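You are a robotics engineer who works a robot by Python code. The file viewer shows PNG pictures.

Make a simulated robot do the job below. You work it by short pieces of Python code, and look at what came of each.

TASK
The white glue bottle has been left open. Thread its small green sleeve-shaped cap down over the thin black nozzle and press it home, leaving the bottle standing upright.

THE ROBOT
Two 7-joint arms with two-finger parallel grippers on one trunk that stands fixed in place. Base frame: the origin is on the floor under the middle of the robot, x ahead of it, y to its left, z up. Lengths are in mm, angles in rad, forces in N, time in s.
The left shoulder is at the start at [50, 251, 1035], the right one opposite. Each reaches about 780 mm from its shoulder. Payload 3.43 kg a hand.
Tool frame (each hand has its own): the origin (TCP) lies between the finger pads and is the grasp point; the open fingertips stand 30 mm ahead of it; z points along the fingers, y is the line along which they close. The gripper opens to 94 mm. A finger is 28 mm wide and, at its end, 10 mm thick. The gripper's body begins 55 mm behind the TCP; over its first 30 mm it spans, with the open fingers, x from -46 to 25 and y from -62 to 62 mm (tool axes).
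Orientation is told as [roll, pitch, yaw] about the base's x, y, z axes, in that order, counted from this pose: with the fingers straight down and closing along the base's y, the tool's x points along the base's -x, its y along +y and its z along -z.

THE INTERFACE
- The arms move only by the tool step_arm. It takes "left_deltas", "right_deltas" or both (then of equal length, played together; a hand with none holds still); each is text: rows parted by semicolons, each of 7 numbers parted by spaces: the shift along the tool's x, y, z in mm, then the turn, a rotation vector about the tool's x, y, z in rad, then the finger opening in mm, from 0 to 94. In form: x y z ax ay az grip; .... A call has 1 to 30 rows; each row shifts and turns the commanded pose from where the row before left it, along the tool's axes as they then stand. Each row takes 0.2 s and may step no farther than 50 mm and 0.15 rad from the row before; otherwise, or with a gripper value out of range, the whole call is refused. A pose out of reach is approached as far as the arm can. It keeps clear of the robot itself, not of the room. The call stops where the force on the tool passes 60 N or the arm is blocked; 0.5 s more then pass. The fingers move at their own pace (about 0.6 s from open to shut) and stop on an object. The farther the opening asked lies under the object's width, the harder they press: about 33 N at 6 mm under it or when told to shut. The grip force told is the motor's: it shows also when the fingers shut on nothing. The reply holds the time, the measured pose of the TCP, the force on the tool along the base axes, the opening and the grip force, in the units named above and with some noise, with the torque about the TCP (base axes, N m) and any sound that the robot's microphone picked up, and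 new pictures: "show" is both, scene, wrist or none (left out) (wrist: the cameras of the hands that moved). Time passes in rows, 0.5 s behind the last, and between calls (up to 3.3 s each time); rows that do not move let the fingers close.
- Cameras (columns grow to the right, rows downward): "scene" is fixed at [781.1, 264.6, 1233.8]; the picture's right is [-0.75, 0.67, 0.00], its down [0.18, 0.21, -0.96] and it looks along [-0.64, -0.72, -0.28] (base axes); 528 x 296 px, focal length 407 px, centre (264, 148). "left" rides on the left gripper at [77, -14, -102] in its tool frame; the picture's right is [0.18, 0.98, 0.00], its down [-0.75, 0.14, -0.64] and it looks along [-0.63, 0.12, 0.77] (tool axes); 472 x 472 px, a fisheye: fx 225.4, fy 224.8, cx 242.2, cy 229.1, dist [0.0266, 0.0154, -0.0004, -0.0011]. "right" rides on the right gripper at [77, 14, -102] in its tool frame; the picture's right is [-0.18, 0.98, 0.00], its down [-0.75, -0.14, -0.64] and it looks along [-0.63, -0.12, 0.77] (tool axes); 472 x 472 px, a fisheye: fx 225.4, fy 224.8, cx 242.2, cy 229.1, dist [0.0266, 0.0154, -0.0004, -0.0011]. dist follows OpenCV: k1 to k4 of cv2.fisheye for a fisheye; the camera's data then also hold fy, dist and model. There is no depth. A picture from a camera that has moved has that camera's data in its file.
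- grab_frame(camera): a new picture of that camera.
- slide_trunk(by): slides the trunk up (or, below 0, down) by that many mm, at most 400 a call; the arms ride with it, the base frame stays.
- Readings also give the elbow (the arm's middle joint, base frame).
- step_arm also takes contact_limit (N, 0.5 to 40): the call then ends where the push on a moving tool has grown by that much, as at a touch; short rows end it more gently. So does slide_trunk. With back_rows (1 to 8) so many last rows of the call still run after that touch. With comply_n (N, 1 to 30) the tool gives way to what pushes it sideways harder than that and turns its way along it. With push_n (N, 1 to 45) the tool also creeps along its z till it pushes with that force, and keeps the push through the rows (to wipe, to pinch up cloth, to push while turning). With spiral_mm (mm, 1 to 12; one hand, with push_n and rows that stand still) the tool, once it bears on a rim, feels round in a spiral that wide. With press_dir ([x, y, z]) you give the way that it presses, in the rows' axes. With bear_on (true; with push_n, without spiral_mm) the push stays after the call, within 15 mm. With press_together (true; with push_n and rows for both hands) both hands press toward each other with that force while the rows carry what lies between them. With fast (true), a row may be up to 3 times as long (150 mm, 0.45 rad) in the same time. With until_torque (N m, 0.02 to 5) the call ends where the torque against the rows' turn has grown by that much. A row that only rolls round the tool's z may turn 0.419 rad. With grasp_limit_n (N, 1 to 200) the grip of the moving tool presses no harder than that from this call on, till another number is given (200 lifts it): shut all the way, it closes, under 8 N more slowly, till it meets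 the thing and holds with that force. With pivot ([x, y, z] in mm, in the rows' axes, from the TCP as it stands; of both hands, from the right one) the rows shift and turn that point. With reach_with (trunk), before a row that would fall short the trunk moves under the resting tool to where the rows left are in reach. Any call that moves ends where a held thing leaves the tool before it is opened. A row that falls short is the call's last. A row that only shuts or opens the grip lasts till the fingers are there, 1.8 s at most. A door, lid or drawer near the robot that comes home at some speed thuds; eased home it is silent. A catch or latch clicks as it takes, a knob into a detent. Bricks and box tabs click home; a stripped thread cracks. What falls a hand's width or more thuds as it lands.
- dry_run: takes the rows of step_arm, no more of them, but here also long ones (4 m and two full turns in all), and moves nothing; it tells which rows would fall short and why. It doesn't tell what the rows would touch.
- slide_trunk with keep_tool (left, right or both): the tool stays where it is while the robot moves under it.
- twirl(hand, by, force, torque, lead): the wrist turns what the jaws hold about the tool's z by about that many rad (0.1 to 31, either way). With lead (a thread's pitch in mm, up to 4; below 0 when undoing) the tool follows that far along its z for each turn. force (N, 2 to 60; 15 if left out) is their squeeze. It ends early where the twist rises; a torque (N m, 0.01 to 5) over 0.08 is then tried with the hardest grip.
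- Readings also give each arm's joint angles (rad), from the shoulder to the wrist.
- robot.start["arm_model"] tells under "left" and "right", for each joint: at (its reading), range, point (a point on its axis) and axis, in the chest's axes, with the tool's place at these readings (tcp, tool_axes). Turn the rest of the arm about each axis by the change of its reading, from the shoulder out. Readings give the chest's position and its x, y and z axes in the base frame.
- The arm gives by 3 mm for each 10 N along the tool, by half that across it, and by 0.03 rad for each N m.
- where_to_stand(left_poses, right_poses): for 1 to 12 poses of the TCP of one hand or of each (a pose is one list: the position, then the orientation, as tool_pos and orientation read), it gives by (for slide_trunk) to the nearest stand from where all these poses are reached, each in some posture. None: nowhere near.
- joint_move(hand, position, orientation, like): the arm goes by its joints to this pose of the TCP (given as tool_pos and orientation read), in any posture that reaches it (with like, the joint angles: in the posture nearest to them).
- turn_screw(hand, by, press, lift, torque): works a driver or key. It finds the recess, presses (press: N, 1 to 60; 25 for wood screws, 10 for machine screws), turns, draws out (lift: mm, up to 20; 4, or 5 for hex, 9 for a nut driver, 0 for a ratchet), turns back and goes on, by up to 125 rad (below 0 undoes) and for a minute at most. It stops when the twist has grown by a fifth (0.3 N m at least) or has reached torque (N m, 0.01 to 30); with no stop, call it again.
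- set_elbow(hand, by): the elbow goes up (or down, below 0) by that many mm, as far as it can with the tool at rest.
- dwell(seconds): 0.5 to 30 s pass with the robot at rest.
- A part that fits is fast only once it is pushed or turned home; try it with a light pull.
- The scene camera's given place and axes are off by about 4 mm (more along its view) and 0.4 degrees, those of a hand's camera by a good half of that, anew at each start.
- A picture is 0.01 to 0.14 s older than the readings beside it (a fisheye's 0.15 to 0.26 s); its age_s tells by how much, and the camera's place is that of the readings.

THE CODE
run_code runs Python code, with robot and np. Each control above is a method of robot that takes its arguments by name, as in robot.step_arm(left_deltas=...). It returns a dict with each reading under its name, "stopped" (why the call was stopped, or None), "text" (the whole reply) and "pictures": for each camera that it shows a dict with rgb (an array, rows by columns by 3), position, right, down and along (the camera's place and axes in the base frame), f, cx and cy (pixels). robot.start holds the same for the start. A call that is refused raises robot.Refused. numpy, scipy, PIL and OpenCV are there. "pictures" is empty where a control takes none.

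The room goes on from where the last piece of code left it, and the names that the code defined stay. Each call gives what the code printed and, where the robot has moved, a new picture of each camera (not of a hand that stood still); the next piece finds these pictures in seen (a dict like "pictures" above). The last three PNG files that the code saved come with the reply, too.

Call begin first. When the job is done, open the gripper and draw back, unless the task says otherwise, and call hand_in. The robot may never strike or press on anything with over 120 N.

Request:
begin()

```text
The code runs in /workdir/runs/start0.
time_s: 0.0
left_tool_pos: [342.0, -1.2, 1072.0]
left_orientation: [-0.002, -0.001, -0.001]
left_wrist_force: [-0.3, 0.4, 0.3]
left_ft_torque: [0.0, -0.02, 0.02]
left_width: 93.9
left_gripper_force: 0.2
left_joint angles: [2.012, 0.127, -1.302, 1.543, -1.119, 1.878, -1.595]
left_elbow: [317.9, 269.6, 1168.2]
right_tool_pos: [280.6, -410.7, 1083.1]
right_orientation: [0.002, -0.001, -0.001]
right_wrist_force: [0.3, 1.2, 0.5]
right_ft_torque: [0.01, 0.02, -0.02]
right_width: 94.0
right_gripper_force: 0.0
right_joint angles: [0.241, 1.981, 0.339, 1.925, -0.951, 1.932, -2.651]
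right_elbow: [40.9, -520.2, 1160.1]
trunk travel left (down, up): [-250.0, 182.0]
chest position: [-0.2, -0.5, 1034.7]
chest axes: [[1.0, 0.0, 0.0], [0.0, 1.0, 0.0], [0.0, 0.0, 1.0]]
at 0 s; pictures: scene, right, left
```

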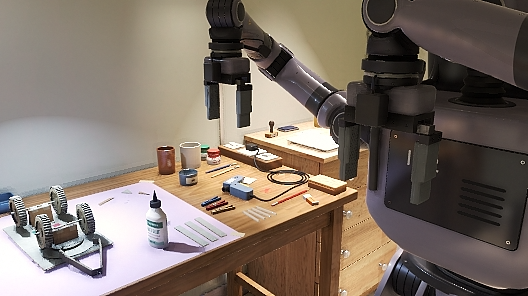

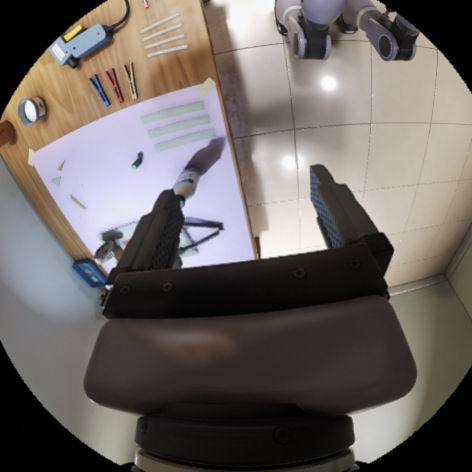

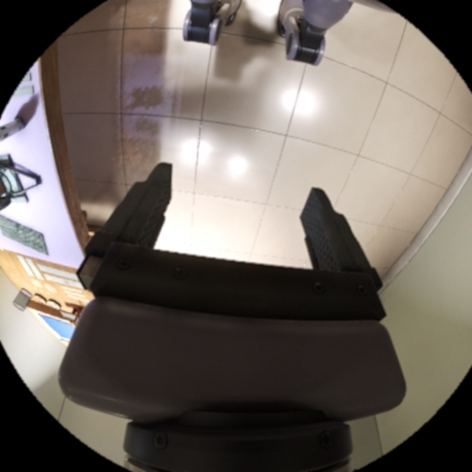

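```python
import cv2, json
from PIL import Image
s=robot.start
print(s.keys())
for k,v in s['pictures'].items():
    print(k,{a:b for a,b in v.items() if a!='rgb'})
print(s['arm_model'])
def crop(p,x0,y0,x1,y1,sc,name):
    im=Image.fromarray(np.asarray(p['rgb']).astype(np.uint8)).crop((x0,y0,x1,y1))
    im=im.resize((int((x1-x0)*sc),int((y1-y0)*sc)),Image.BICUBIC); im.save(name)
crop(s['pictures']['scene'],0,130,360,296,3.5,'a.png')
crop(s['pictures']['right'],0,0,280,300,3.5,'b.png')
```

```text
dict_keys(['stopped', 'text', 'time_s', 'left_tool_pos', 'left_orientation', 'left_wrist_force', 'left_ft_torque', 'left_width', 'left_gripper_force', 'left_joint angles', 'left_elbow', 'right_tool_pos', 'right_orientation', 'right_wrist_force', 'right_ft_torque', 'right_width', 'right_gripper_force', 'right_joint angles', 'right_elbow', 'trunk travel left (down, up)', 'chest position', 'chest axes', 'pictures', 'arm_model'])
scene {'position': array([ 781.1,  264.6, 1233.8]), 'right': array([-0.7459,  0.6661,  0.    ]), 'down': array([ 0.1847,  0.2069, -0.9608]), 'along': array([-0.6399, -0.7166, -0.2774]), 'f': 406.6, 'cx': 264.0, 'cy': 148.0, 'age_s': 0.066}
right {'position': array([ 202.7, -395.8, 1184.9]), 'right': array([ 1.855e-01,  9.827e-01, -6.000e-04]), 'down': array([ 0.7531, -0.1417,  0.6426]), 'along': array([ 0.6313, -0.1196, -0.7663]), 'f': 225.4, 'cx': 242.2, 'cy': 229.1, 'fy': 224.8, 'dist': array([ 0.0266,  0.0154, -0.0004, -0.0011]), 'model': 'fisheye', 'age_s': 0.183}
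left {'position': array([ 263.8,  -14.3, 1174. ]), 'right': array([-0.1838,  0.983 , -0.0018]), 'down': array([0.7538, 0.1422, 0.6415]), 'along': array([ 0.6309,  0.1165, -0.7671]), 'f': 225.4, 'cx': 242.2, 'cy': 229.1, 'fy': 224.8, 'dist': array([ 0.0266,  0.0154, -0.0004, -0.0011]), 'model': 'fisheye', 'age_s': 0.216}
{'left': {'at': [2.01184, 0.12811, -1.30236, 1.54322, -1.11928, 1.8785, -1.59436], 'range': [[-1.15192, 2.96706], [-0.40143, 2.56563], [-2.56563, 2.56563], [0.03491, 2.51327], [-2.86234, 2.86234], [-2.00713, 2.00713], [-3.00197, 3.00197]], 'point': [[50.0, 186.7, 0.0], [50.0, 251.1, 0.0], [130.1, 262.6, 37.8], [316.9, 270.1, 131.8], [336.9, 185.4, 168.1], [341.4, -1.2, 227.7], [341.4, -1.2, 172.7]], 'axis': [[0.0, -1.0, 0.0], [-0.4268, 0.0, 0.9043], [-0.8969, -0.1278, -0.4233], [0.4422, -0.263, -0.8575], [-0.0229, 0.9524, -0.304], [0.9997, 0.0238, -0.0007], [0.0007, 0.0012, 1.0]], 'slides': [False, False, False, False, False, False, False], 'tcp': [341.3, -1.4, 37.7], 'tool_axes': [[-1.0, -0.0002, 0.0007], [-0.0002, 1.0, -0.0012], [-0.0007, -0.0012, -1.0]]}, 'right': {'at': [0.24016, 1.98182, 0.33807, 1.9244, -0.95086, 1.93173, -2.65046], 'range': [[-1.15192, 2.96706], [-0.40143, 2.56563], [-2.56563, 2.56563], [0.03491, 2.51327], [-2.86234, 2.86234], [-2.00713, 2.00713], [-3.00197, 3.00197]], 'point': [[50.0, -186.7, 0.0], [50.0, -251.1, 0.0], [41.5, -333.0, 34.6], [38.6, -521.3, 125.9], [118.7, -496.9, 169.3], [280.2, -410.4, 238.5], [280.2, -410.4, 183.5]], 'axis': [[0.0, -1.0, 0.0], [-0.9713, 0.0, -0.2378], [-0.095, -0.9167, 0.388], [-0.5279, 0.3769, 0.7611], [0.8247, 0.4417, 0.3532], [-0.472, 0.8816, -0.0006], [0.0003, -0.0005, -1.0]], 'slides': [False, False, False, False, False, False, False], 'tcp': [280.2, -410.5, 48.5], 'tool_axes': [[-1.0, -0.0005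, -0.0003], [-0.0005, 1.0, -0.0005], [0.0003, -0.0005, -1.0]]}}
at 0 s; pictures: a.png, b.png
```

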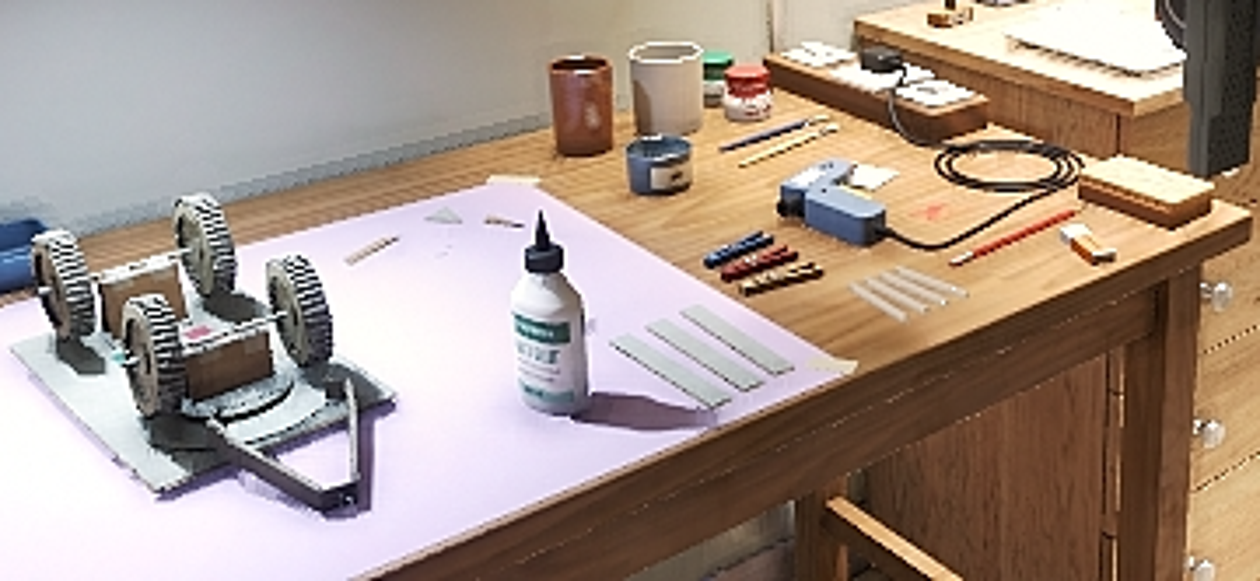

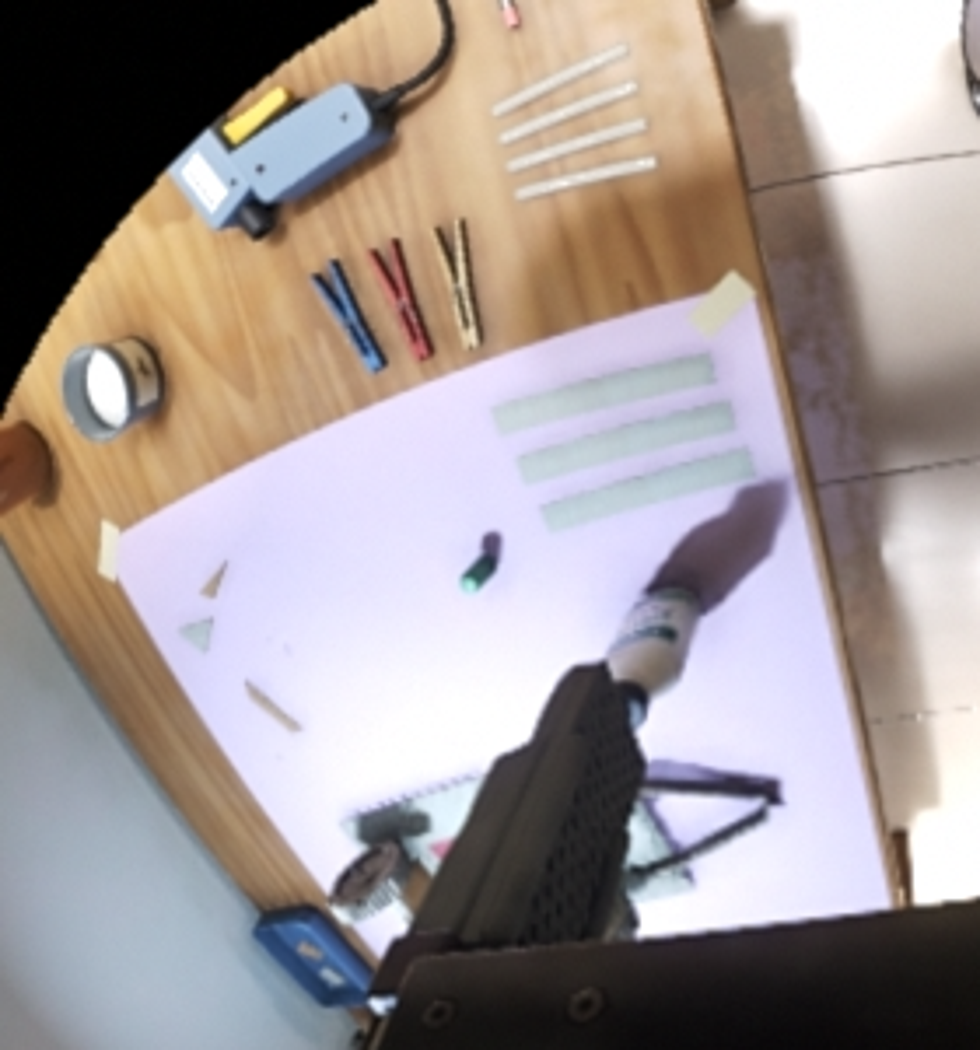

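```python
from scipy.spatial.transform import Rotation as Rot
R0=np.diag([-1.,1,-1])
def ori2R(o): return Rot.from_euler('xyz',o).as_matrix()@R0
def R2ori(R): return Rot.from_matrix(R@R0.T).as_euler('xyz')
def ray(p,u,v):
    if p.get('model')=='fisheye':
        K=np.array([[p['f'],0,p['cx']],[0,p['fy'],p['cy']],[0,0,1.]])
        x=(u-p['cx'])/p['f']; y=(v-p['cy'])/p['fy']; td=np.hypot(x,y); t=td; k=p['dist']
        for i in range(20): t=td/(1+k[0]*t**2+k[1]*t**4+k[2]*t**6+k[3]*t**8)
        d=np.array([np.sin(t)*x/max(td,1e-9),np.sin(t)*y/max(td,1e-9),np.cos(t)])
    else:
        d=np.array([(u-p['cx'])/p['f'],(v-p['cy'])/p['f'],1]); d/=np.linalg.norm(d)
    d=d[0]*p['right']+d[1]*p['down']+d[2]*p['along']
    return np.array(p['position']),d/np.linalg.norm(d)
def proj(p,X):
    X=np.atleast_2d(X)-p['position']
    x=X@p['right']; y=X@p['down']; z=X@p['along']
    if p.get('model')=='fisheye':
        r=np.hypot(x,y); t=np.arctan2(r,z); k=p['dist']; td=t*(1+k[0]*t**2+k[1]*t**4+k[2]*t**6+k[3]*t**8)
        return np.stack([p['cx']+p['f']*td*x/r,p['cy']+p['fy']*td*y/r],-1).squeeze()
    return np.stack([p['cx']+p['f']*x/z,p['cy']+p['f']*y/z],-1).squeeze()
def tri(rs):
    A=np.zeros((3,3)); b=np.zeros(3)
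    for o,d in rs:
        M=np.eye(3)-np.outer(d,d); A+=M; b+=M@o
    X=np.linalg.solve(A,b)
    return X,[round(float(np.linalg.norm(np.cross(X-o,d))),2) for o,d in rs]
def onz(r,z): o,d=r; return o+d*(z-o[2])/d[2]
np.set_printoptions(precision=3,suppress=True,linewidth=150)
S=s['pictures']['scene']; Rr=s['pictures']['right']
def A(u,v): return ray(S,u/3.5-.5,130+v/3.5-.5)
def B(u,v): return ray(Rr,u/3.5-.5,v/3.5-.5)
print('tape',tri([A(835,365),B(722,303)]))
print('tape2',tri([A(516,181),B(108,549)]))
print('strip',tri([A(612,343),B(552,532)]))
print('tri',tri([A(445,215),B(200,634)]))
print('stick',tri([A(372,250),B(273,705)]))
for z in (740,760,780,800): print(z,onz(B(485,565),z),onz(A(552,402),z),onz(B(670,605),z))
```

```text
tape (array([ 217.733, -465.701,  744.398]), [1.2, 1.2])
tape2 (array([ 215.347, -967.061,  742.999]), [1.0, 1.0])
strip (array([ 320.765, -599.452,  746.089]), [0.94, 0.94])
tri (array([ 308.019, -915.729,  747.259]), [0.42, 0.42])
stick (array([ 384.804, -888.599,  743.854]), [0.86, 0.86])
740 [ 331.861 -655.69   740.   ] [ 389.816 -559.07   740.   ] [ 388.641 -545.443  740.   ]
760 [ 326.055 -644.007  760.   ] [ 405.663 -525.709  760.   ] [ 380.282 -538.716  760.   ]
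780 [ 320.248 -632.324  780.   ] [ 421.511 -492.349  780.   ] [ 371.923 -531.989  780.   ]
800 [ 314.442 -620.641  800.   ] [ 437.359 -458.988  800.   ] [ 363.564 -525.262  800.   ]
at 0 s; pictures: none, as the robot has not moved
```

```python
state={'last':s}
def upd(r): state['last']=r; return r
def pose(h):
    r=state['last']; return np.array(r[h+'_tool_pos'],float),ori2R(r[h+'_orientation'])
grip={'left':94,'right':94}
def rows_to(h,pos=None,R=None,g=None,step=40,astep=0.13,frm=None,n=None):
    p0,Rc=frm if frm is not None else pose(h)
    pos=p0 if pos is None else np.array(pos,float); R=Rc if R is None else R
    g=grip[h] if g is None else g
    rv=Rot.from_matrix(Rc.T@R).as_rotvec()
    n=n or max(1,int(np.ceil(max(np.linalg.norm(pos-p0)/step,np.linalg.norm(rv)/astep))))
    rows=[]; Rk=Rc
    for i in range(n):
        d=Rk.T@(pos-p0)/n
        rows.append(list(d)+list(rv/n)+[g]); Rk=Rk@Rot.from_rotvec(rv/n).as_matrix()
    return rows
def txt(rows): return '; '.join(' '.join('%.4f'%v for v in r) for r in rows)
def brief(r,h):
    print(h,'pos',r[h+'_tool_pos'],'ori',r[h+'_orientation'],'F',r[h+'_wrist_force'],'T',r[h+'_ft_torque'],'w',r[h+'_width'],'gf',r[h+'_gripper_force'],'stopped',r['stopped'],'t',r['time_s'])
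def go(h,pos=None,R=None,g=None,step=40,astep=0.13,hold=0,n=None,**kw):
    rows=rows_to(h,pos,R,g,step,astep,n=n)
    if g is not None: grip[h]=g
    rows+= [[0]*6+[grip[h]]]*hold
    r=upd(robot.step_arm(**{h+'_deltas':txt(rows)},**kw)); brief(r,h); return r
def dry(h,pos=None,R=None,frm=None):
    r=robot.dry_run(**{h+'_deltas':txt(rows_to(h,pos,R,frm=frm))}); print(r['text'])
def grab(c):
    r=robot.grab_frame(camera=c); return r['pictures'][c]
o,d=A(541,210); t=(np.array([388,-548])-o[:2])@d[:2]/(d[:2]@d[:2]); print('tip',o+t*d)
dry('right',[335,-640,960],R0)
r=go('right',[335,-640,960],R0,hold=2)
print(r['text'])
```

```text
tip [ 391.152 -549.51   884.691]
right hand would fall short: row 4, 5, 6, 7 (row 4: joint 6, 7 at its end (1 is at the shoulder); short by 9.0 mm and 0.0 rad; another posture of the arm reaches the last pose; with reach_with the robot looks for a place from which the rows are in reach)
right pos [309.4, -532.5, 1015.3] ori [0.004, -0.003, -0.001] F [-0.5, -0.3, -0.4] T [-0.01, -0.02, -0.02] w 94.0 gf 0.0 stopped None t 1.3
time_s: 1.3
left_tool_pos: [341.9, -0.8, 1072.1]
left_orientation: [-0.002, -0.001, -0.001]
left_wrist_force: [-0.6, 0.4, 0.2]
left_ft_torque: [-0.02, 0.04, 0.02]
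left_width: 93.9
left_gripper_force: 0.2
left_joint angles: [2.012, 0.129, -1.302, 1.543, -1.119, 1.878, -1.595]
left_elbow: [317.9, 269.6, 1168.2]
right_tool_pos: [309.4, -532.5, 1015.3]
right_orientation: [0.004, -0.003, -0.001]
right_wrist_force: [-0.5, -0.3, -0.4]
right_ft_torque: [-0.01, -0.02, -0.02]
right_width: 94.0
right_gripper_force: 0.0
right_joint angles: [0.476, 1.709, -0.019, 1.689, -1.375, 2.007, -3.016]
right_elbow: [51.6, -545.1, 1079.7]
right hand out of reach, approached as far as the arm can: row 4 (row 4: joint 6, 7 at its end (1 is at the shoulder); short by 10.0 mm and 0.0 rad)
right joints allow a turn about the tool's z of: [6.283, 0.0]
trunk travel left (down, up): [-250.0, 182.0]
chest position: [-0.3, -0.2, 1034.6]
chest axes: [[1.0, 0.0, 0.0002], [0.0, 1.0, -0.0004], [-0.0002, 0.0004, 1.0]]
at 1 s; pictures: scene, right
```

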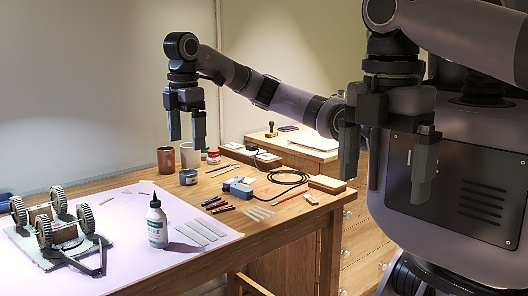

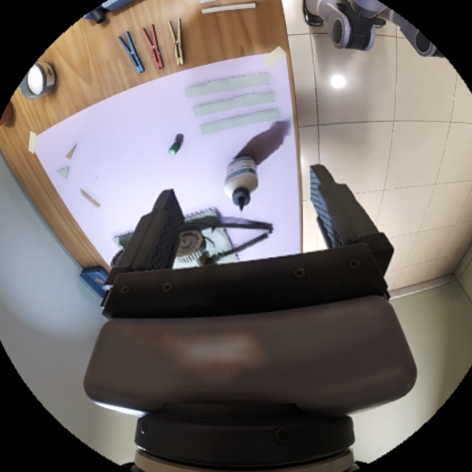

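```python
P1=seen['right']
crop(P1,140,110,300,230,6,'a.png')
for yaw in (-0.6,-0.9,-1.57,0.6):
    print(yaw); dry('right',[335,-640,960],ori2R([0,0,yaw]))
for yaw in (-0.9,-1.57):
    print(robot.where_to_stand(right_poses=[[330,-652,785,0,0,yaw],[390,-548,900,0,0,yaw],[390,-548,960,0,0,yaw]])['text'])
```

```text
-0.6
every row is in reach
-0.9
every row is in reach
-1.57
every row is in reach
0.6
right hand would fall short: row 1, 2, 3, 4, 5 (row 1: joint 6, 7 at its end (1 is at the shoulder); short by 24.0 mm and 0.122 rad; another posture of the arm reaches the last pose; with reach_with the robot looks for a place from which the rows are in reach)
by: 0.0
by: 0.0
at 1 s; pictures: scene, a.png
```

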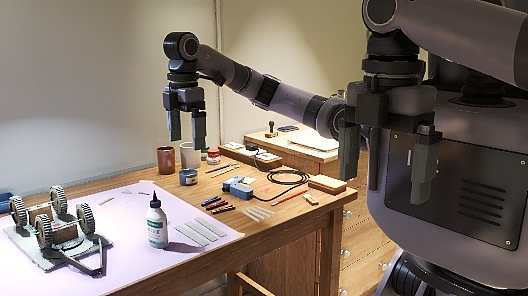

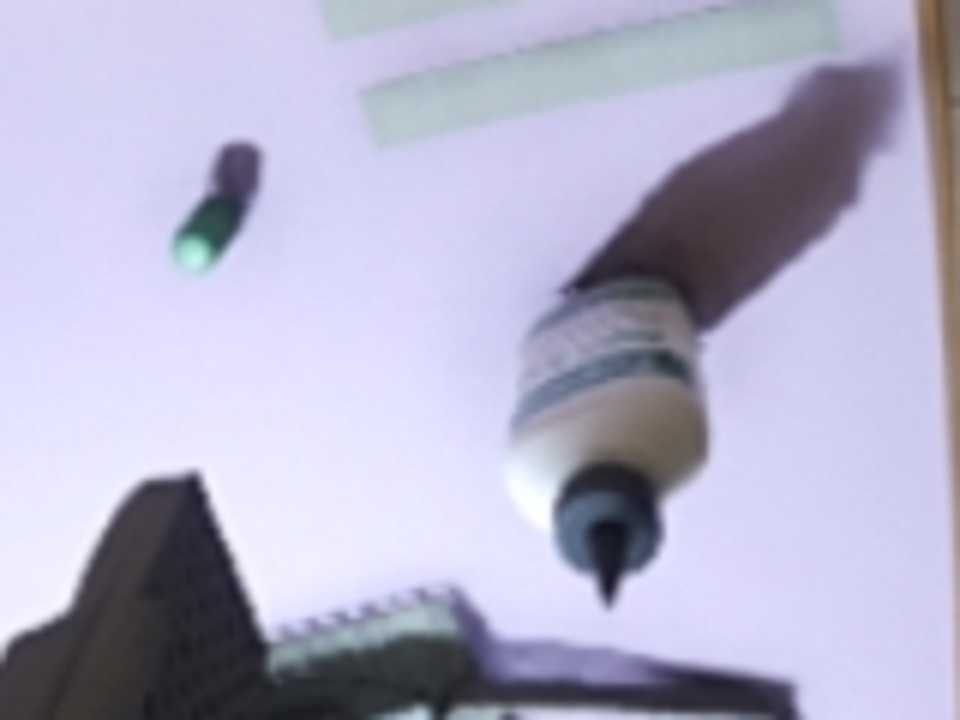

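```python
RY=ori2R([0,0,-0.6])
r=go('right',[330,-652,940],RY,hold=3); print(r['right_joint angles'])
P2=grab('right')
dry('right',[330,-652,780],RY)
crop(P2,170,90,370,270,5,'a.png')
```

```text
right pos [327.7, -654.9, 944.3] ori [-0.01, -0.002, -0.597] F [-0.6, 0.9, -0.3] T [0.04, -0.02, 0.02] w 94.0 gf 0.1 stopped None t 3.0
[0.079, 1.775, -0.017, 1.244, -1.405, 1.695, -2.871]
every row is in reach
at 3 s; pictures: scene, right, a.png
```

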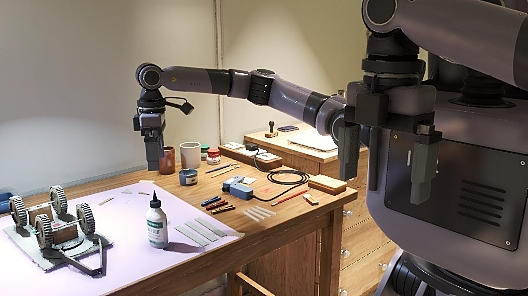

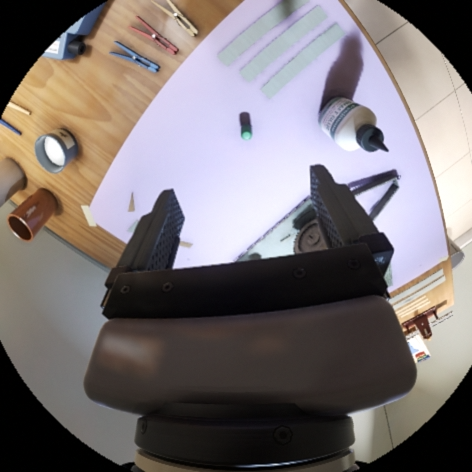

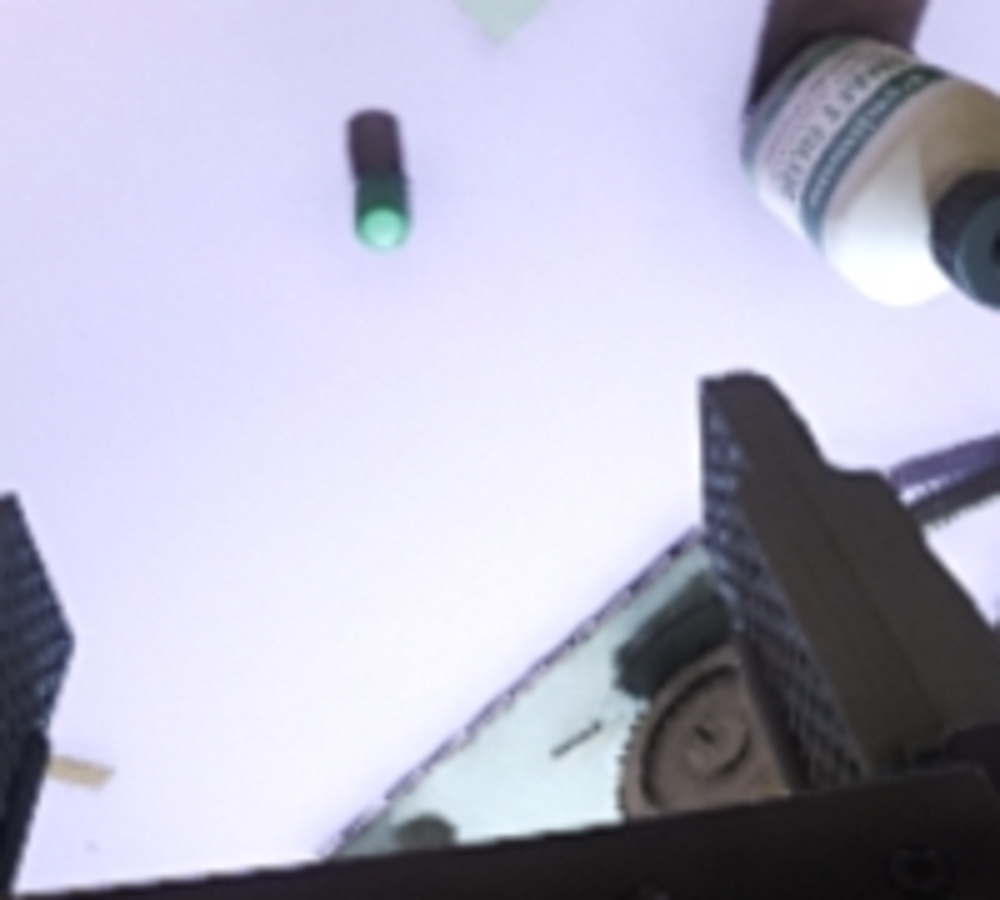

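```python
def cp(P,x0,y0,sc,u,v): return ray(P,x0+u/sc-.5,y0+v/sc-.5)
print(tri([B(472,580),cp(P1,140,110,6,195,250),cp(P2,170,90,5,383,227)]))
r=go('right',[330,-652,860],RY,hold=3); print(r['right_joint angles'])
P3=grab('right')
crop(P3,190,90,310,210,8,'a.png')
```

```text
(array([ 332.696, -653.388,  766.257]), [1.54, 1.17, 0.65])
right pos [331.1, -650.5, 860.8] ori [-0.001, -0.004, -0.607] F [-0.5, -0.3, 0.7] T [0.02, 0.02, 0.0] w 94.0 gf 0.1 stopped None t 4.3
[0.241, 1.691, -0.339, 1.314, -1.436, 1.504, -2.831]
at 4 s; pictures: scene, right, a.png
```

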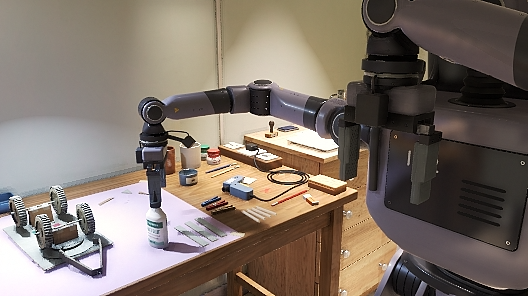

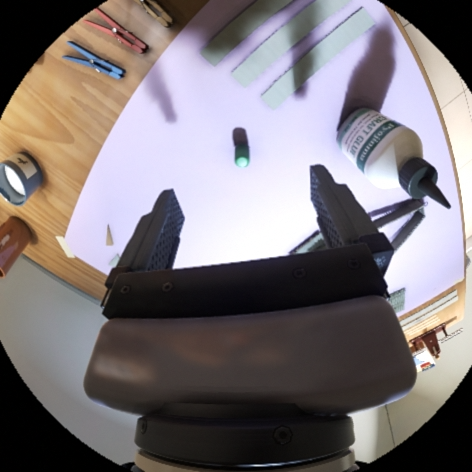

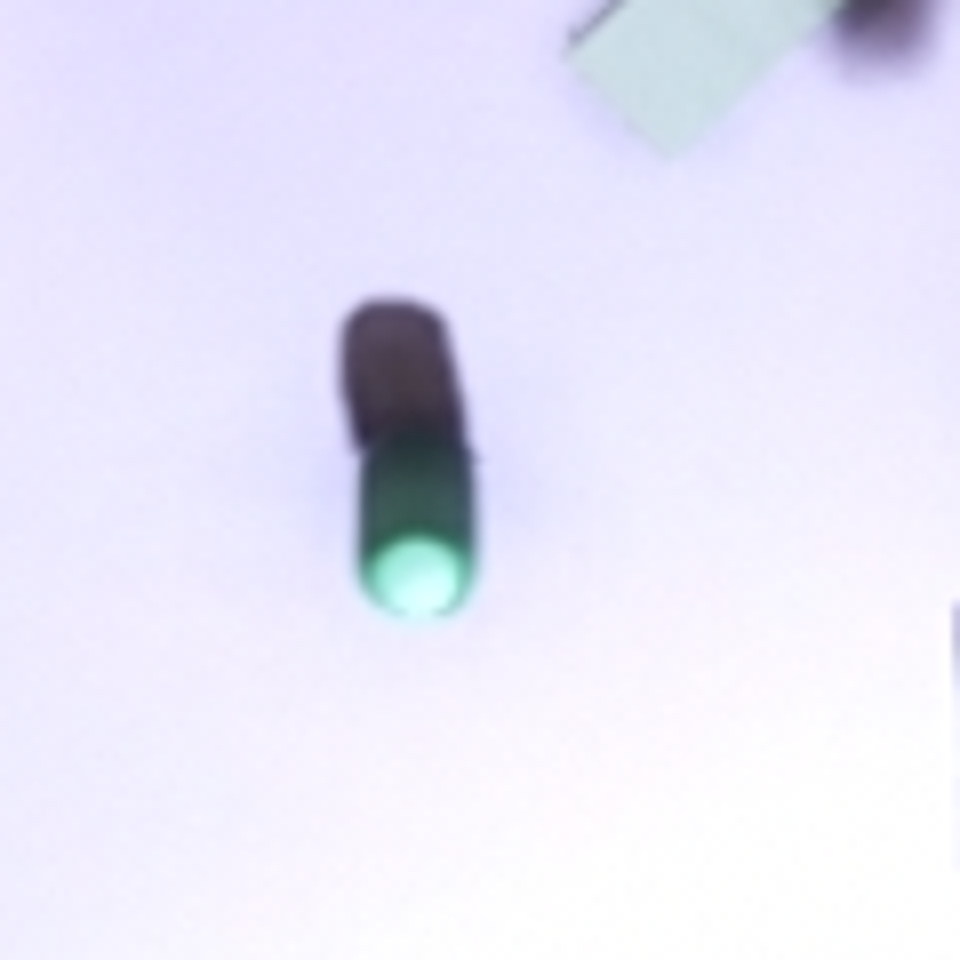

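```python
views=[]
def snap(h='right'):
    r=upd(robot.grab_frame(camera=h)) if False else robot.grab_frame(camera=h)
    p=r['pictures'][h]
    rr=r if h+'_tool_pos' in r else state['last']
    p['tcp']=np.array(rr[h+'_tool_pos']); p['R']=ori2R(rr[h+'_orientation'])
    return p
r=robot.grab_frame(camera='right'); print(r.keys())
views.append(snap())
go('right',[331,-652,815],RY,g=40,hold=4); views.append(snap())
crop(views[-1],180,110,320,250,7,'a.png')
print(proj(views[-1],[332.7,-653.4,768]))
```

```text
dict_keys(['stopped', 'text', 'taken', 'pictures'])
right pos [331.7, -650.7, 813.6] ori [0.0, 0.009, -0.597] F [0.1, -0.1, -0.5] T [0.0, 0.01, 0.02] w 40.0 gf 0.1 stopped None t 5.6
[241.119 186.332]
at 6 s; pictures: scene, right, a.png
```

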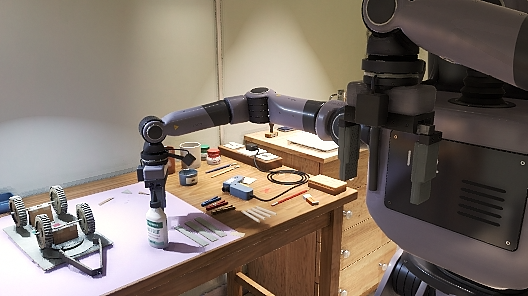

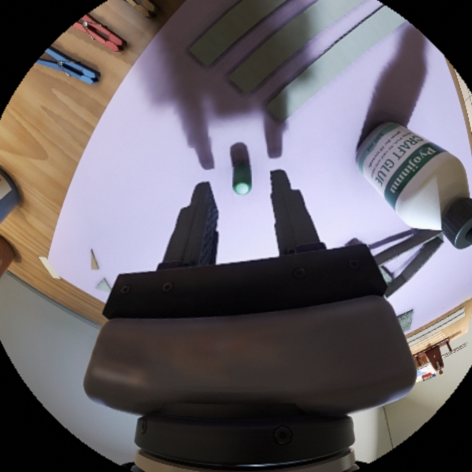

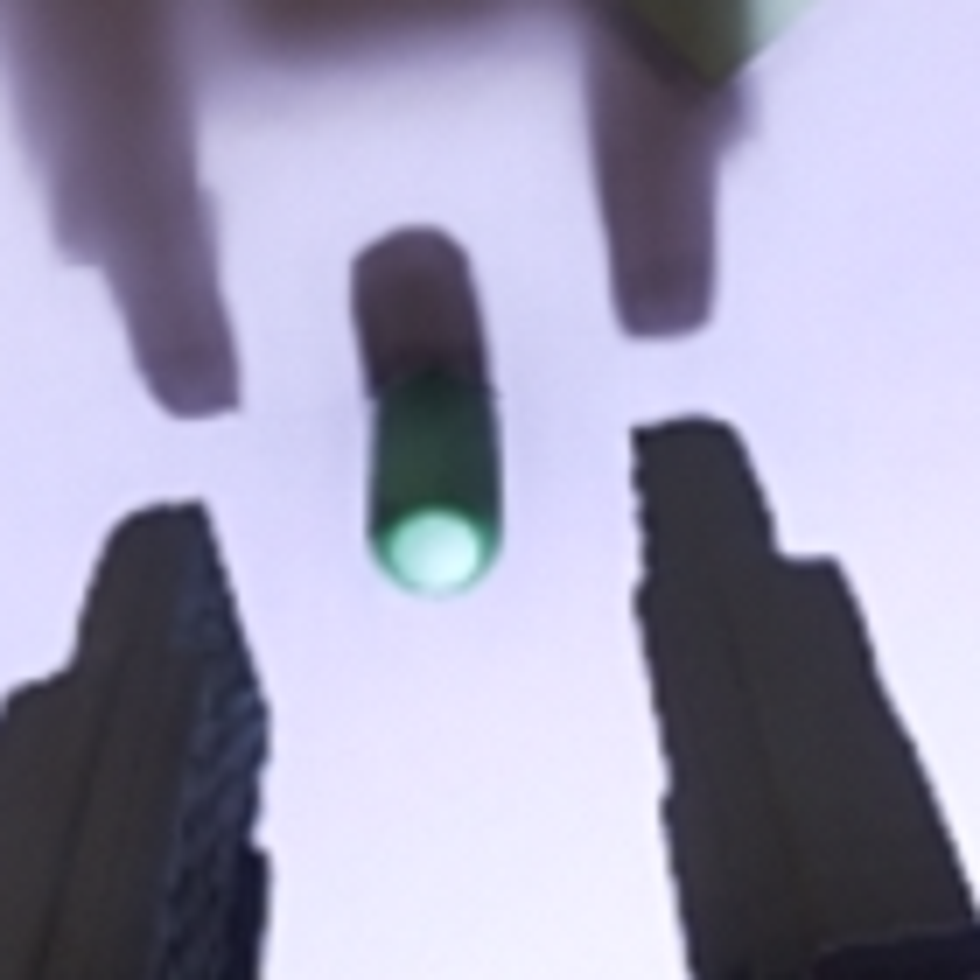

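```python
xh=RY[:,0]; yh=RY[:,1]
go('right',np.array([331,-652,830])+xh*60,RY,hold=3); views.append(snap())
go('right',np.array([331,-652,830])-xh*50-yh*20,RY,hold=3); views.append(snap())
go('right',[331,-652,930],RY,hold=0)
go('right',[331,-652,930],ori2R([0,0,-2.2]),hold=3); views.append(snap())
go('right',[391,-549,945],ori2R([0,0,-2.2]),hold=3); views.append(snap())
print(state['last']['right_joint angles'])
go('right',[391,-549,945],ori2R([0,0,-1.4]),hold=3); views.append(snap())
print(state['last']['right_joint angles'])
def sheet(ps,Xs,name,half=30,sc=6,cols=4):
    ims=[];info=[]
    for p,X in zip(ps,Xs):
        u,v=proj(p,X); x0=int(round(u))-half; y0=int(round(v))-half
        im=Image.fromarray(np.asarray(p['rgb']).astype(np.uint8)).crop((x0,y0,x0+2*half,y0+2*half)).resize((2*half*sc,2*half*sc),Image.BICUBIC)
        ims.append(np.array(im)); info.append((x0,y0))
    W=2*half*sc; rows=(len(ims)+cols-1)//cols
    out=np.zeros((rows*W,min(cols,len(ims))*W,3),np.uint8)
    for i,im in enumerate(ims): out[(i//cols)*W:(i//cols+1)*W,(i%cols)*W:(i%cols+1)*W]=im
    Image.fromarray(out).save(name); return info
CAP=np.array([332.7,-653.4,768]); TIP=np.array([391,-549.5,885])
print(sheet(views,[CAP]*len(views),'a.png',half=25))
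print(sheet(views,[TIP]*len(views),'b.png',half=25))
```

```text
right pos [280.7, -619.6, 829.9] ori [0.003, -0.003, -0.603] F [0.8, -0.4, -1.0] T [-0.01, 0.02, 0.02] w 40.0 gf 0.1 stopped None t 6.8
right pos [353.7, -688.6, 827.3] ori [0.002, -0.002, -0.598] F [0.2, -0.2, -0.3] T [0.04, 0.01, 0.0] w 40.0 gf 0.1 stopped None t 8.1
right pos [332.6, -650.7, 929.8] ori [0.002, 0.001, -0.601] F [-0.2, 0.3, -0.2] T [0.01, -0.01, 0.01] w 40.0 gf 0.1 stopped None t 9.3
right pos [332.6, -653.0, 931.8] ori [-0.001, -0.007, -2.201] F [-0.6, -0.4, 0.3] T [-0.02, -0.02, 0.03] w 40.0 gf 0.1 stopped None t 12.5
right pos [390.2, -547.2, 944.0] ori [0.0, -0.001, -2.201] F [-1.1, 0.6, -0.9] T [0.04, -0.01, 0.05] w 40.0 gf 0.0 stopped None t 14.0
[1.059, 1.34, -0.607, 1.475, -1.742, 2.018, -0.901]
right pos [388.7, -551.6, 946.2] ori [0.001, 0.001, -1.402] F [-0.2, 0.5, -0.6] T [0.0, 0.0, -0.02] w 40.0 gf 0.1 stopped None t 16.1
[1.089, 1.34, -0.63, 1.454, -1.744, 2.019, -1.717]
[(216, 135), (216, 161), (230, 207), (231, 99), (218, 109), (243, 184), (180, 177)]
[(426, 179), (482, 246), (417, 286), (522, 146), (157, -13), (221, 149), (220, 146)]
at 16 s; pictures: scene, right, a.png, b.png
```

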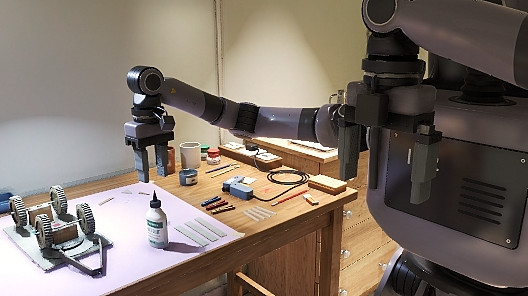

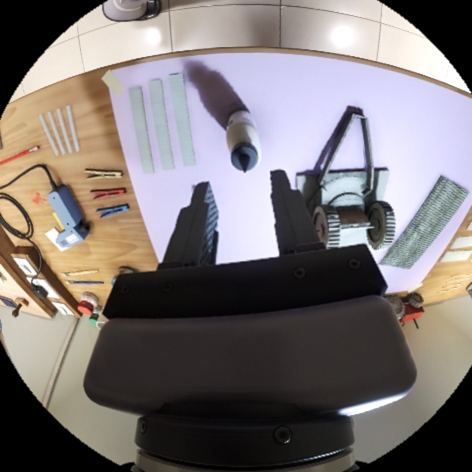

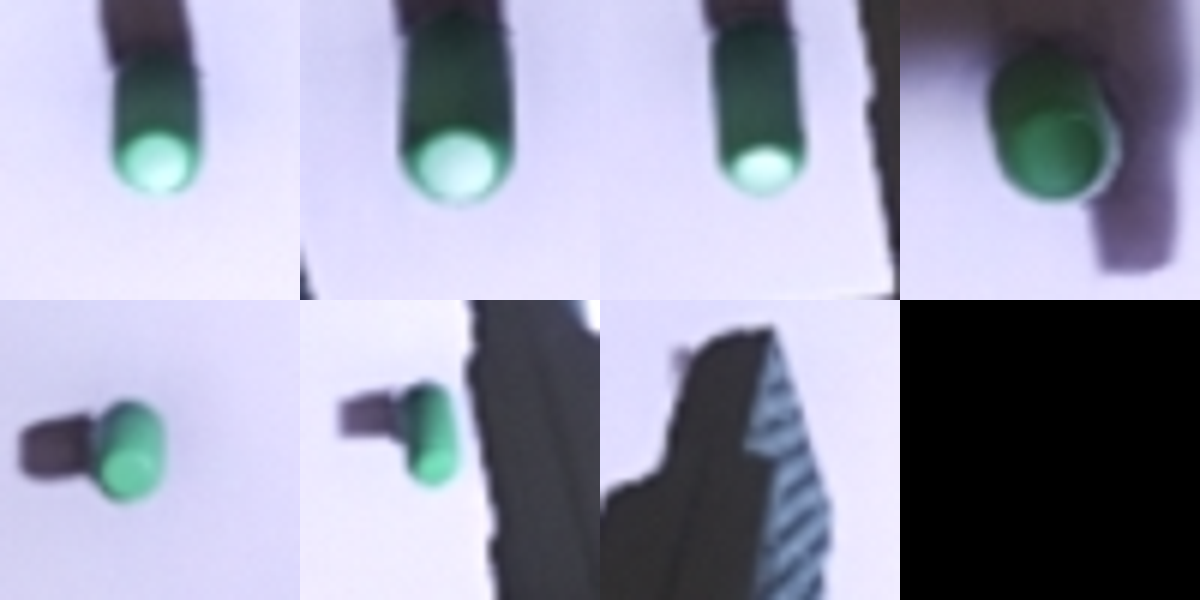

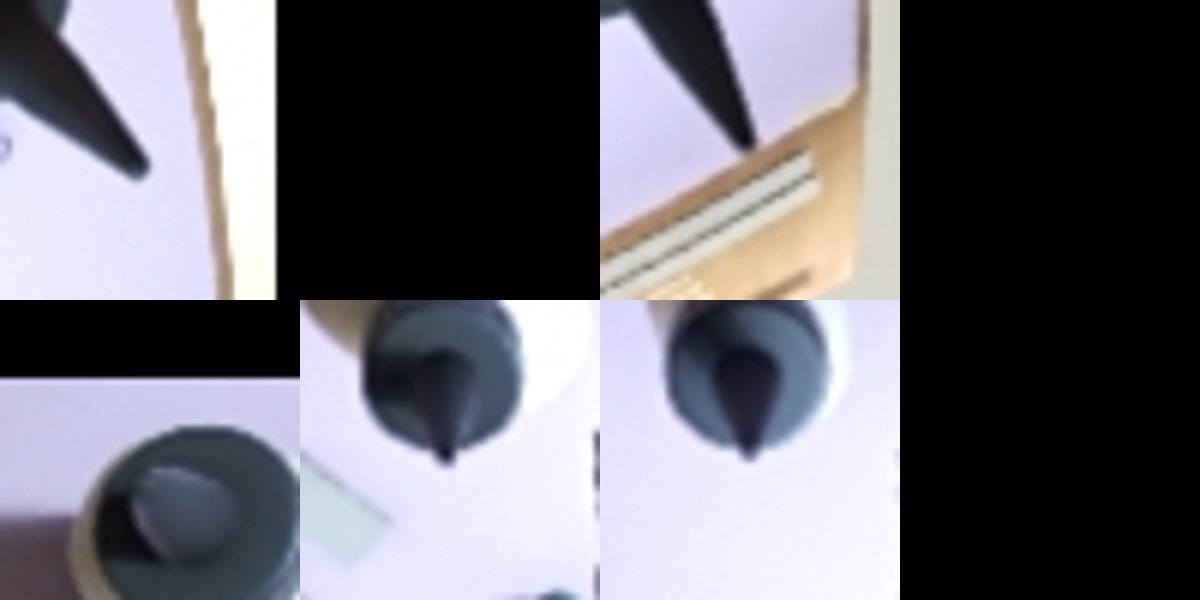

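```python
r=upd(robot.slide_trunk(by=100,keep_tool='right')); brief(r,'right'); print(r['right_joint angles'])
R14=ori2R([0,0,-1.4]); R22=ori2R([0,0,-2.2])
go('right',np.array([391,-549,945])+R14[:,0]*65,R14,g=60)
go('right',np.array([391,-549,900])+R14[:,0]*65,R14,hold=3); views.append(snap()); print(state['last']['right_joint angles'])
go('right',np.array([391,-549,900])+RY[:,0]*65,RY,hold=3); views.append(snap()); print(state['last']['right_joint angles'])
go('right',np.array([391,-549,935])+RY[:,0]*65,RY)
go('right',np.array([391,-549,935]),RY,hold=3); views.append(snap()); print(state['last']['right_joint angles'])
tv=[P1,P2,views[0],views[2],views[5],views[6]]+views[7:]
tinfo=sheet(tv,[TIP]*len(tv),'a.png',half=15,sc=12,cols=3); print(tinfo)
cv=[P2]+views[:6]
cinfo=sheet(cv,[CAP]*len(cv),'b.png',half=15,sc=12,cols=3); print(cinfo)
```

```text
right pos [390.0, -550.9, 945.1] ori [0.0, 0.001, -1.403] F [0.0, 0.5, -0.3] T [0.03, 0.0, 0.0] w 40.0 gf 0.2 stopped None t 18.2
[0.904, 1.433, -0.805, 1.511, -1.66, 1.67, -1.698]
right pos [378.4, -487.9, 945.0] ori [-0.001, 0.002, -1.395] F [-0.6, 0.1, -0.2] T [0.0, -0.01, 0.02] w 59.8 gf 0.0 stopped None t 19.1
right pos [381.0, -483.9, 900.2] ori [0.004, -0.004, -1.403] F [-0.7, -0.3, -0.2] T [0.02, 0.03, -0.01] w 59.8 gf 0.1 stopped None t 20.2
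[0.796, 1.436, -0.855, 1.754, -1.677, 1.531, -1.454]
right pos [337.4, -510.9, 901.1] ori [0.002, -0.001, -0.597] F [0.3, 0.0, 1.3] T [0.03, -0.03, -0.04] w 59.8 gf 0.0 stopped None t 22.3
[0.71, 1.648, -0.895, 1.829, -1.559, 1.377, -2.342]
right pos [336.6, -512.8, 938.3] ori [0.002, -0.001, -0.599] F [-0.3, -1.1, -0.5] T [0.03, 0.02, 0.02] w 59.8 gf 0.1 stopped None t 23.0
right pos [391.6, -548.8, 931.0] ori [-0.004, 0.001, -0.599] F [0.5, 0.3, -0.4] T [0.0, 0.0, 0.0] w 59.8 gf 0.0 stopped None t 24.0
[0.826, 1.414, -0.75, 1.515, -1.682, 1.648, -2.492]
[(225, 194), (371, 135), (436, 189), (427, 296), (231, 159), (230, 156), (240, 257), (241, 255), (226, 167)]
[(231, 120), (226, 145), (226, 171), (240, 217), (241, 109), (228, 119), (253, 194)]
at 24 s; pictures: scene, right, left, a.png, b.png
```

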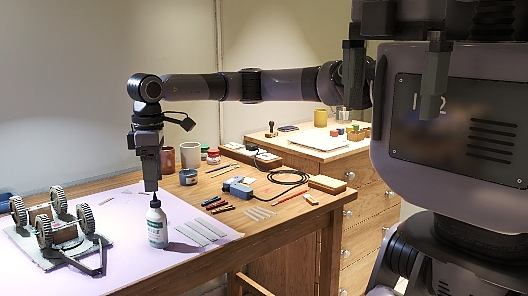

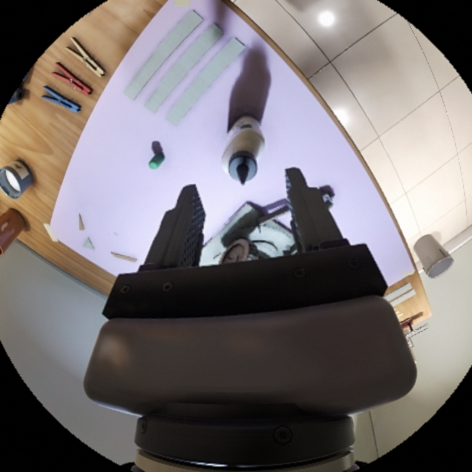

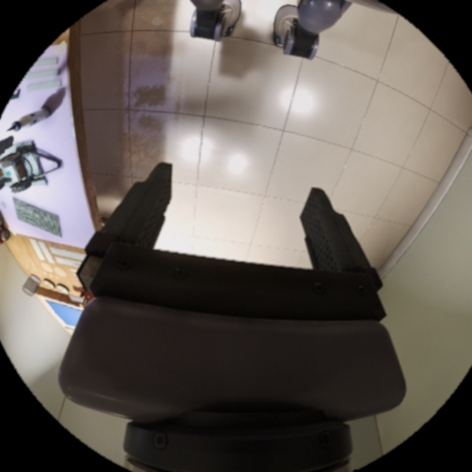

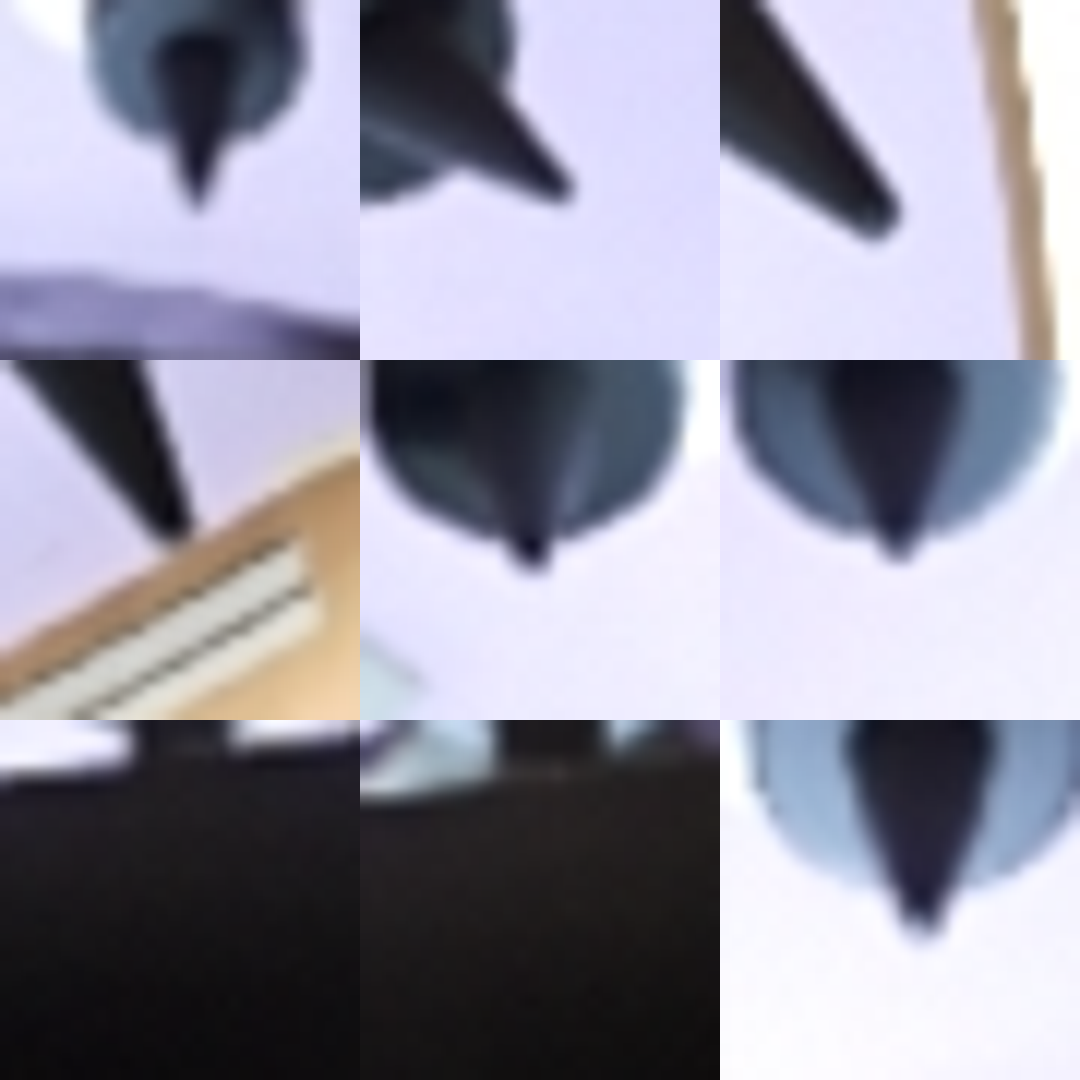

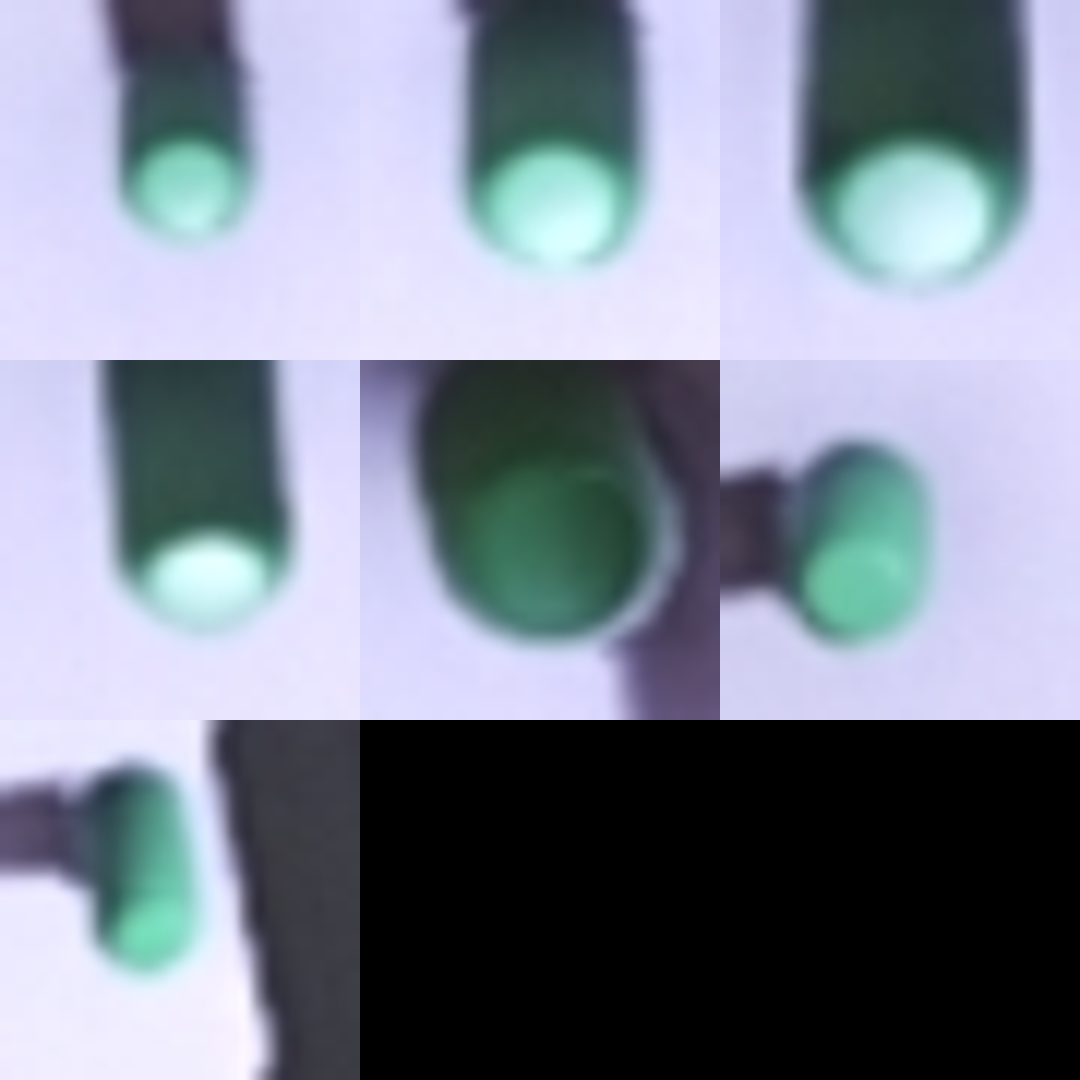

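```python
from scipy.optimize import least_squares
def px(info,i,u,v,sc=12,W=360,cols=3):
    return np.array([info[i][0]+(u-(i%cols)*W)/sc-.5, info[i][1]+(v-(i//cols)*W)/sc-.5])
tobs={0:(198,203),1:(561,191),2:(879,219),3:(178,535),4:(534,558),5:(899,547),8:(922,925)}
cobs={0:(187,188),1:(553,205),2:(914,211),3:(207,582),4:(548,552),5:(852,590),6:(148,936)}
obs=[(0,tv[i],px(tinfo,i,*uv)) for i,uv in tobs.items()]+[(1,cv[i],px(cinfo,i,*uv)) for i,uv in cobs.items()]
def corr(p,c):
    q=dict(p); M=np.stack([p['right'],p['down'],p['along']],1)
    q['position']=p['position']+M@c[:3]; M2=M@Rot.from_rotvec(c[3:6]).as_matrix()
    q['right'],q['down'],q['along']=M2.T; return q
def res(x):
    c=x[:6]; out=[]
    for k,p,uv in obs: out+=list((proj(corr(p,c),x[6+3*k:9+3*k])-uv)/0.4)
    return np.r_[out,c[:3]/1.5,c[3:]/0.004]
f=least_squares(res,np.r_[np.zeros(6),TIP,CAP]); print(f.x); print(f.fun[:-6].reshape(-1,2)*.4)
print(np.sqrt(np.diag(np.linalg.inv(f.jac.T@f.jac))))
print(tri([ray(p,*uv) for k,p,uv in obs if k==0])); print(tri([ray(p,*uv) for k,p,uv in obs if k==1]))
C=f.x[:6]; TIP=f.x[6:9]; CAP=f.x[9:12]
# overlay cap and nozzle model
def overlay(p,pts,X,name=None,half=30,sc=10):
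    u,v=proj(p,X); x0=int(round(u))-half; y0=int(round(v))-half
    im=np.array(Image.fromarray(np.asarray(p['rgb']).astype(np.uint8)).crop((x0,y0,x0+2*half,y0+2*half)).resize((2*half*sc,2*half*sc),Image.BICUBIC))
    for P,col in pts:
        for a,b in np.atleast_2d(proj(p,P)):
            cv2.circle(im,(int(round((a-x0+.5)*sc)),int(round((b-y0+.5)*sc))),1,col,-1)
    if name: Image.fromarray(im).save(name)
    return im
def circ(c,r,n=36):
    t=np.linspace(0,2*np.pi,n,endpoint=False); return np.array(c)+r*np.stack([np.cos(t),np.sin(t),0*t],1)
m=[(circ(CAP,5),(255,0,0)),(circ([*CAP[:2],744],7),(255,255,0))]
Image.fromarray(np.hstack([overlay(corr(views[i],C),m,CAP-[0,0,12]) for i in (1,2)])).save('a.png')
m=[(circ(TIP,1.3),(255,0,0)),(circ(TIP-[0,0,24],5),(255,255,0)),(circ(TIP-[0,0,24],12),(0,255,0))]
Image.fromarray(np.hstack([overlay(corr(views[i],C),m,TIP-[0,0,15],half=40,sc=8) for i in (0,9)])).save('b.png')
```

```text
[   0.75    -2.304   -2.298   -0.003   -0.003    0.006  391.798 -547.87   884.446  330.054 -649.792  775.42 ]
[[ 0.193  0.245]
 [-1.075  0.337]
 [ 0.578 -1.025]
 [-0.576  0.551]
 [-0.814  0.051]
 [ 0.564  0.732]
 [ 0.773  0.158]
 [-0.432  0.077]
 [ 0.003 -0.799]
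 [-0.246  0.863]
 [-0.94  -0.062]
 [ 0.896 -0.697]
 [ 0.577 -0.828]
 [ 0.326  0.466]]
[0.46  1.002 1.177 0.002 0.002 0.002 0.235 0.218 1.53  0.26  0.251 1.647]
(array([ 391.627, -549.437,  885.177]), [1.56, 0.45, 1.57, 1.19, 1.17, 0.79, 0.9])
(array([ 330.021, -650.431,  778.567]), [0.82, 1.37, 0.39, 1.26, 2.18, 2.5, 2.05])
at 24 s; pictures: a.png, b.png
```

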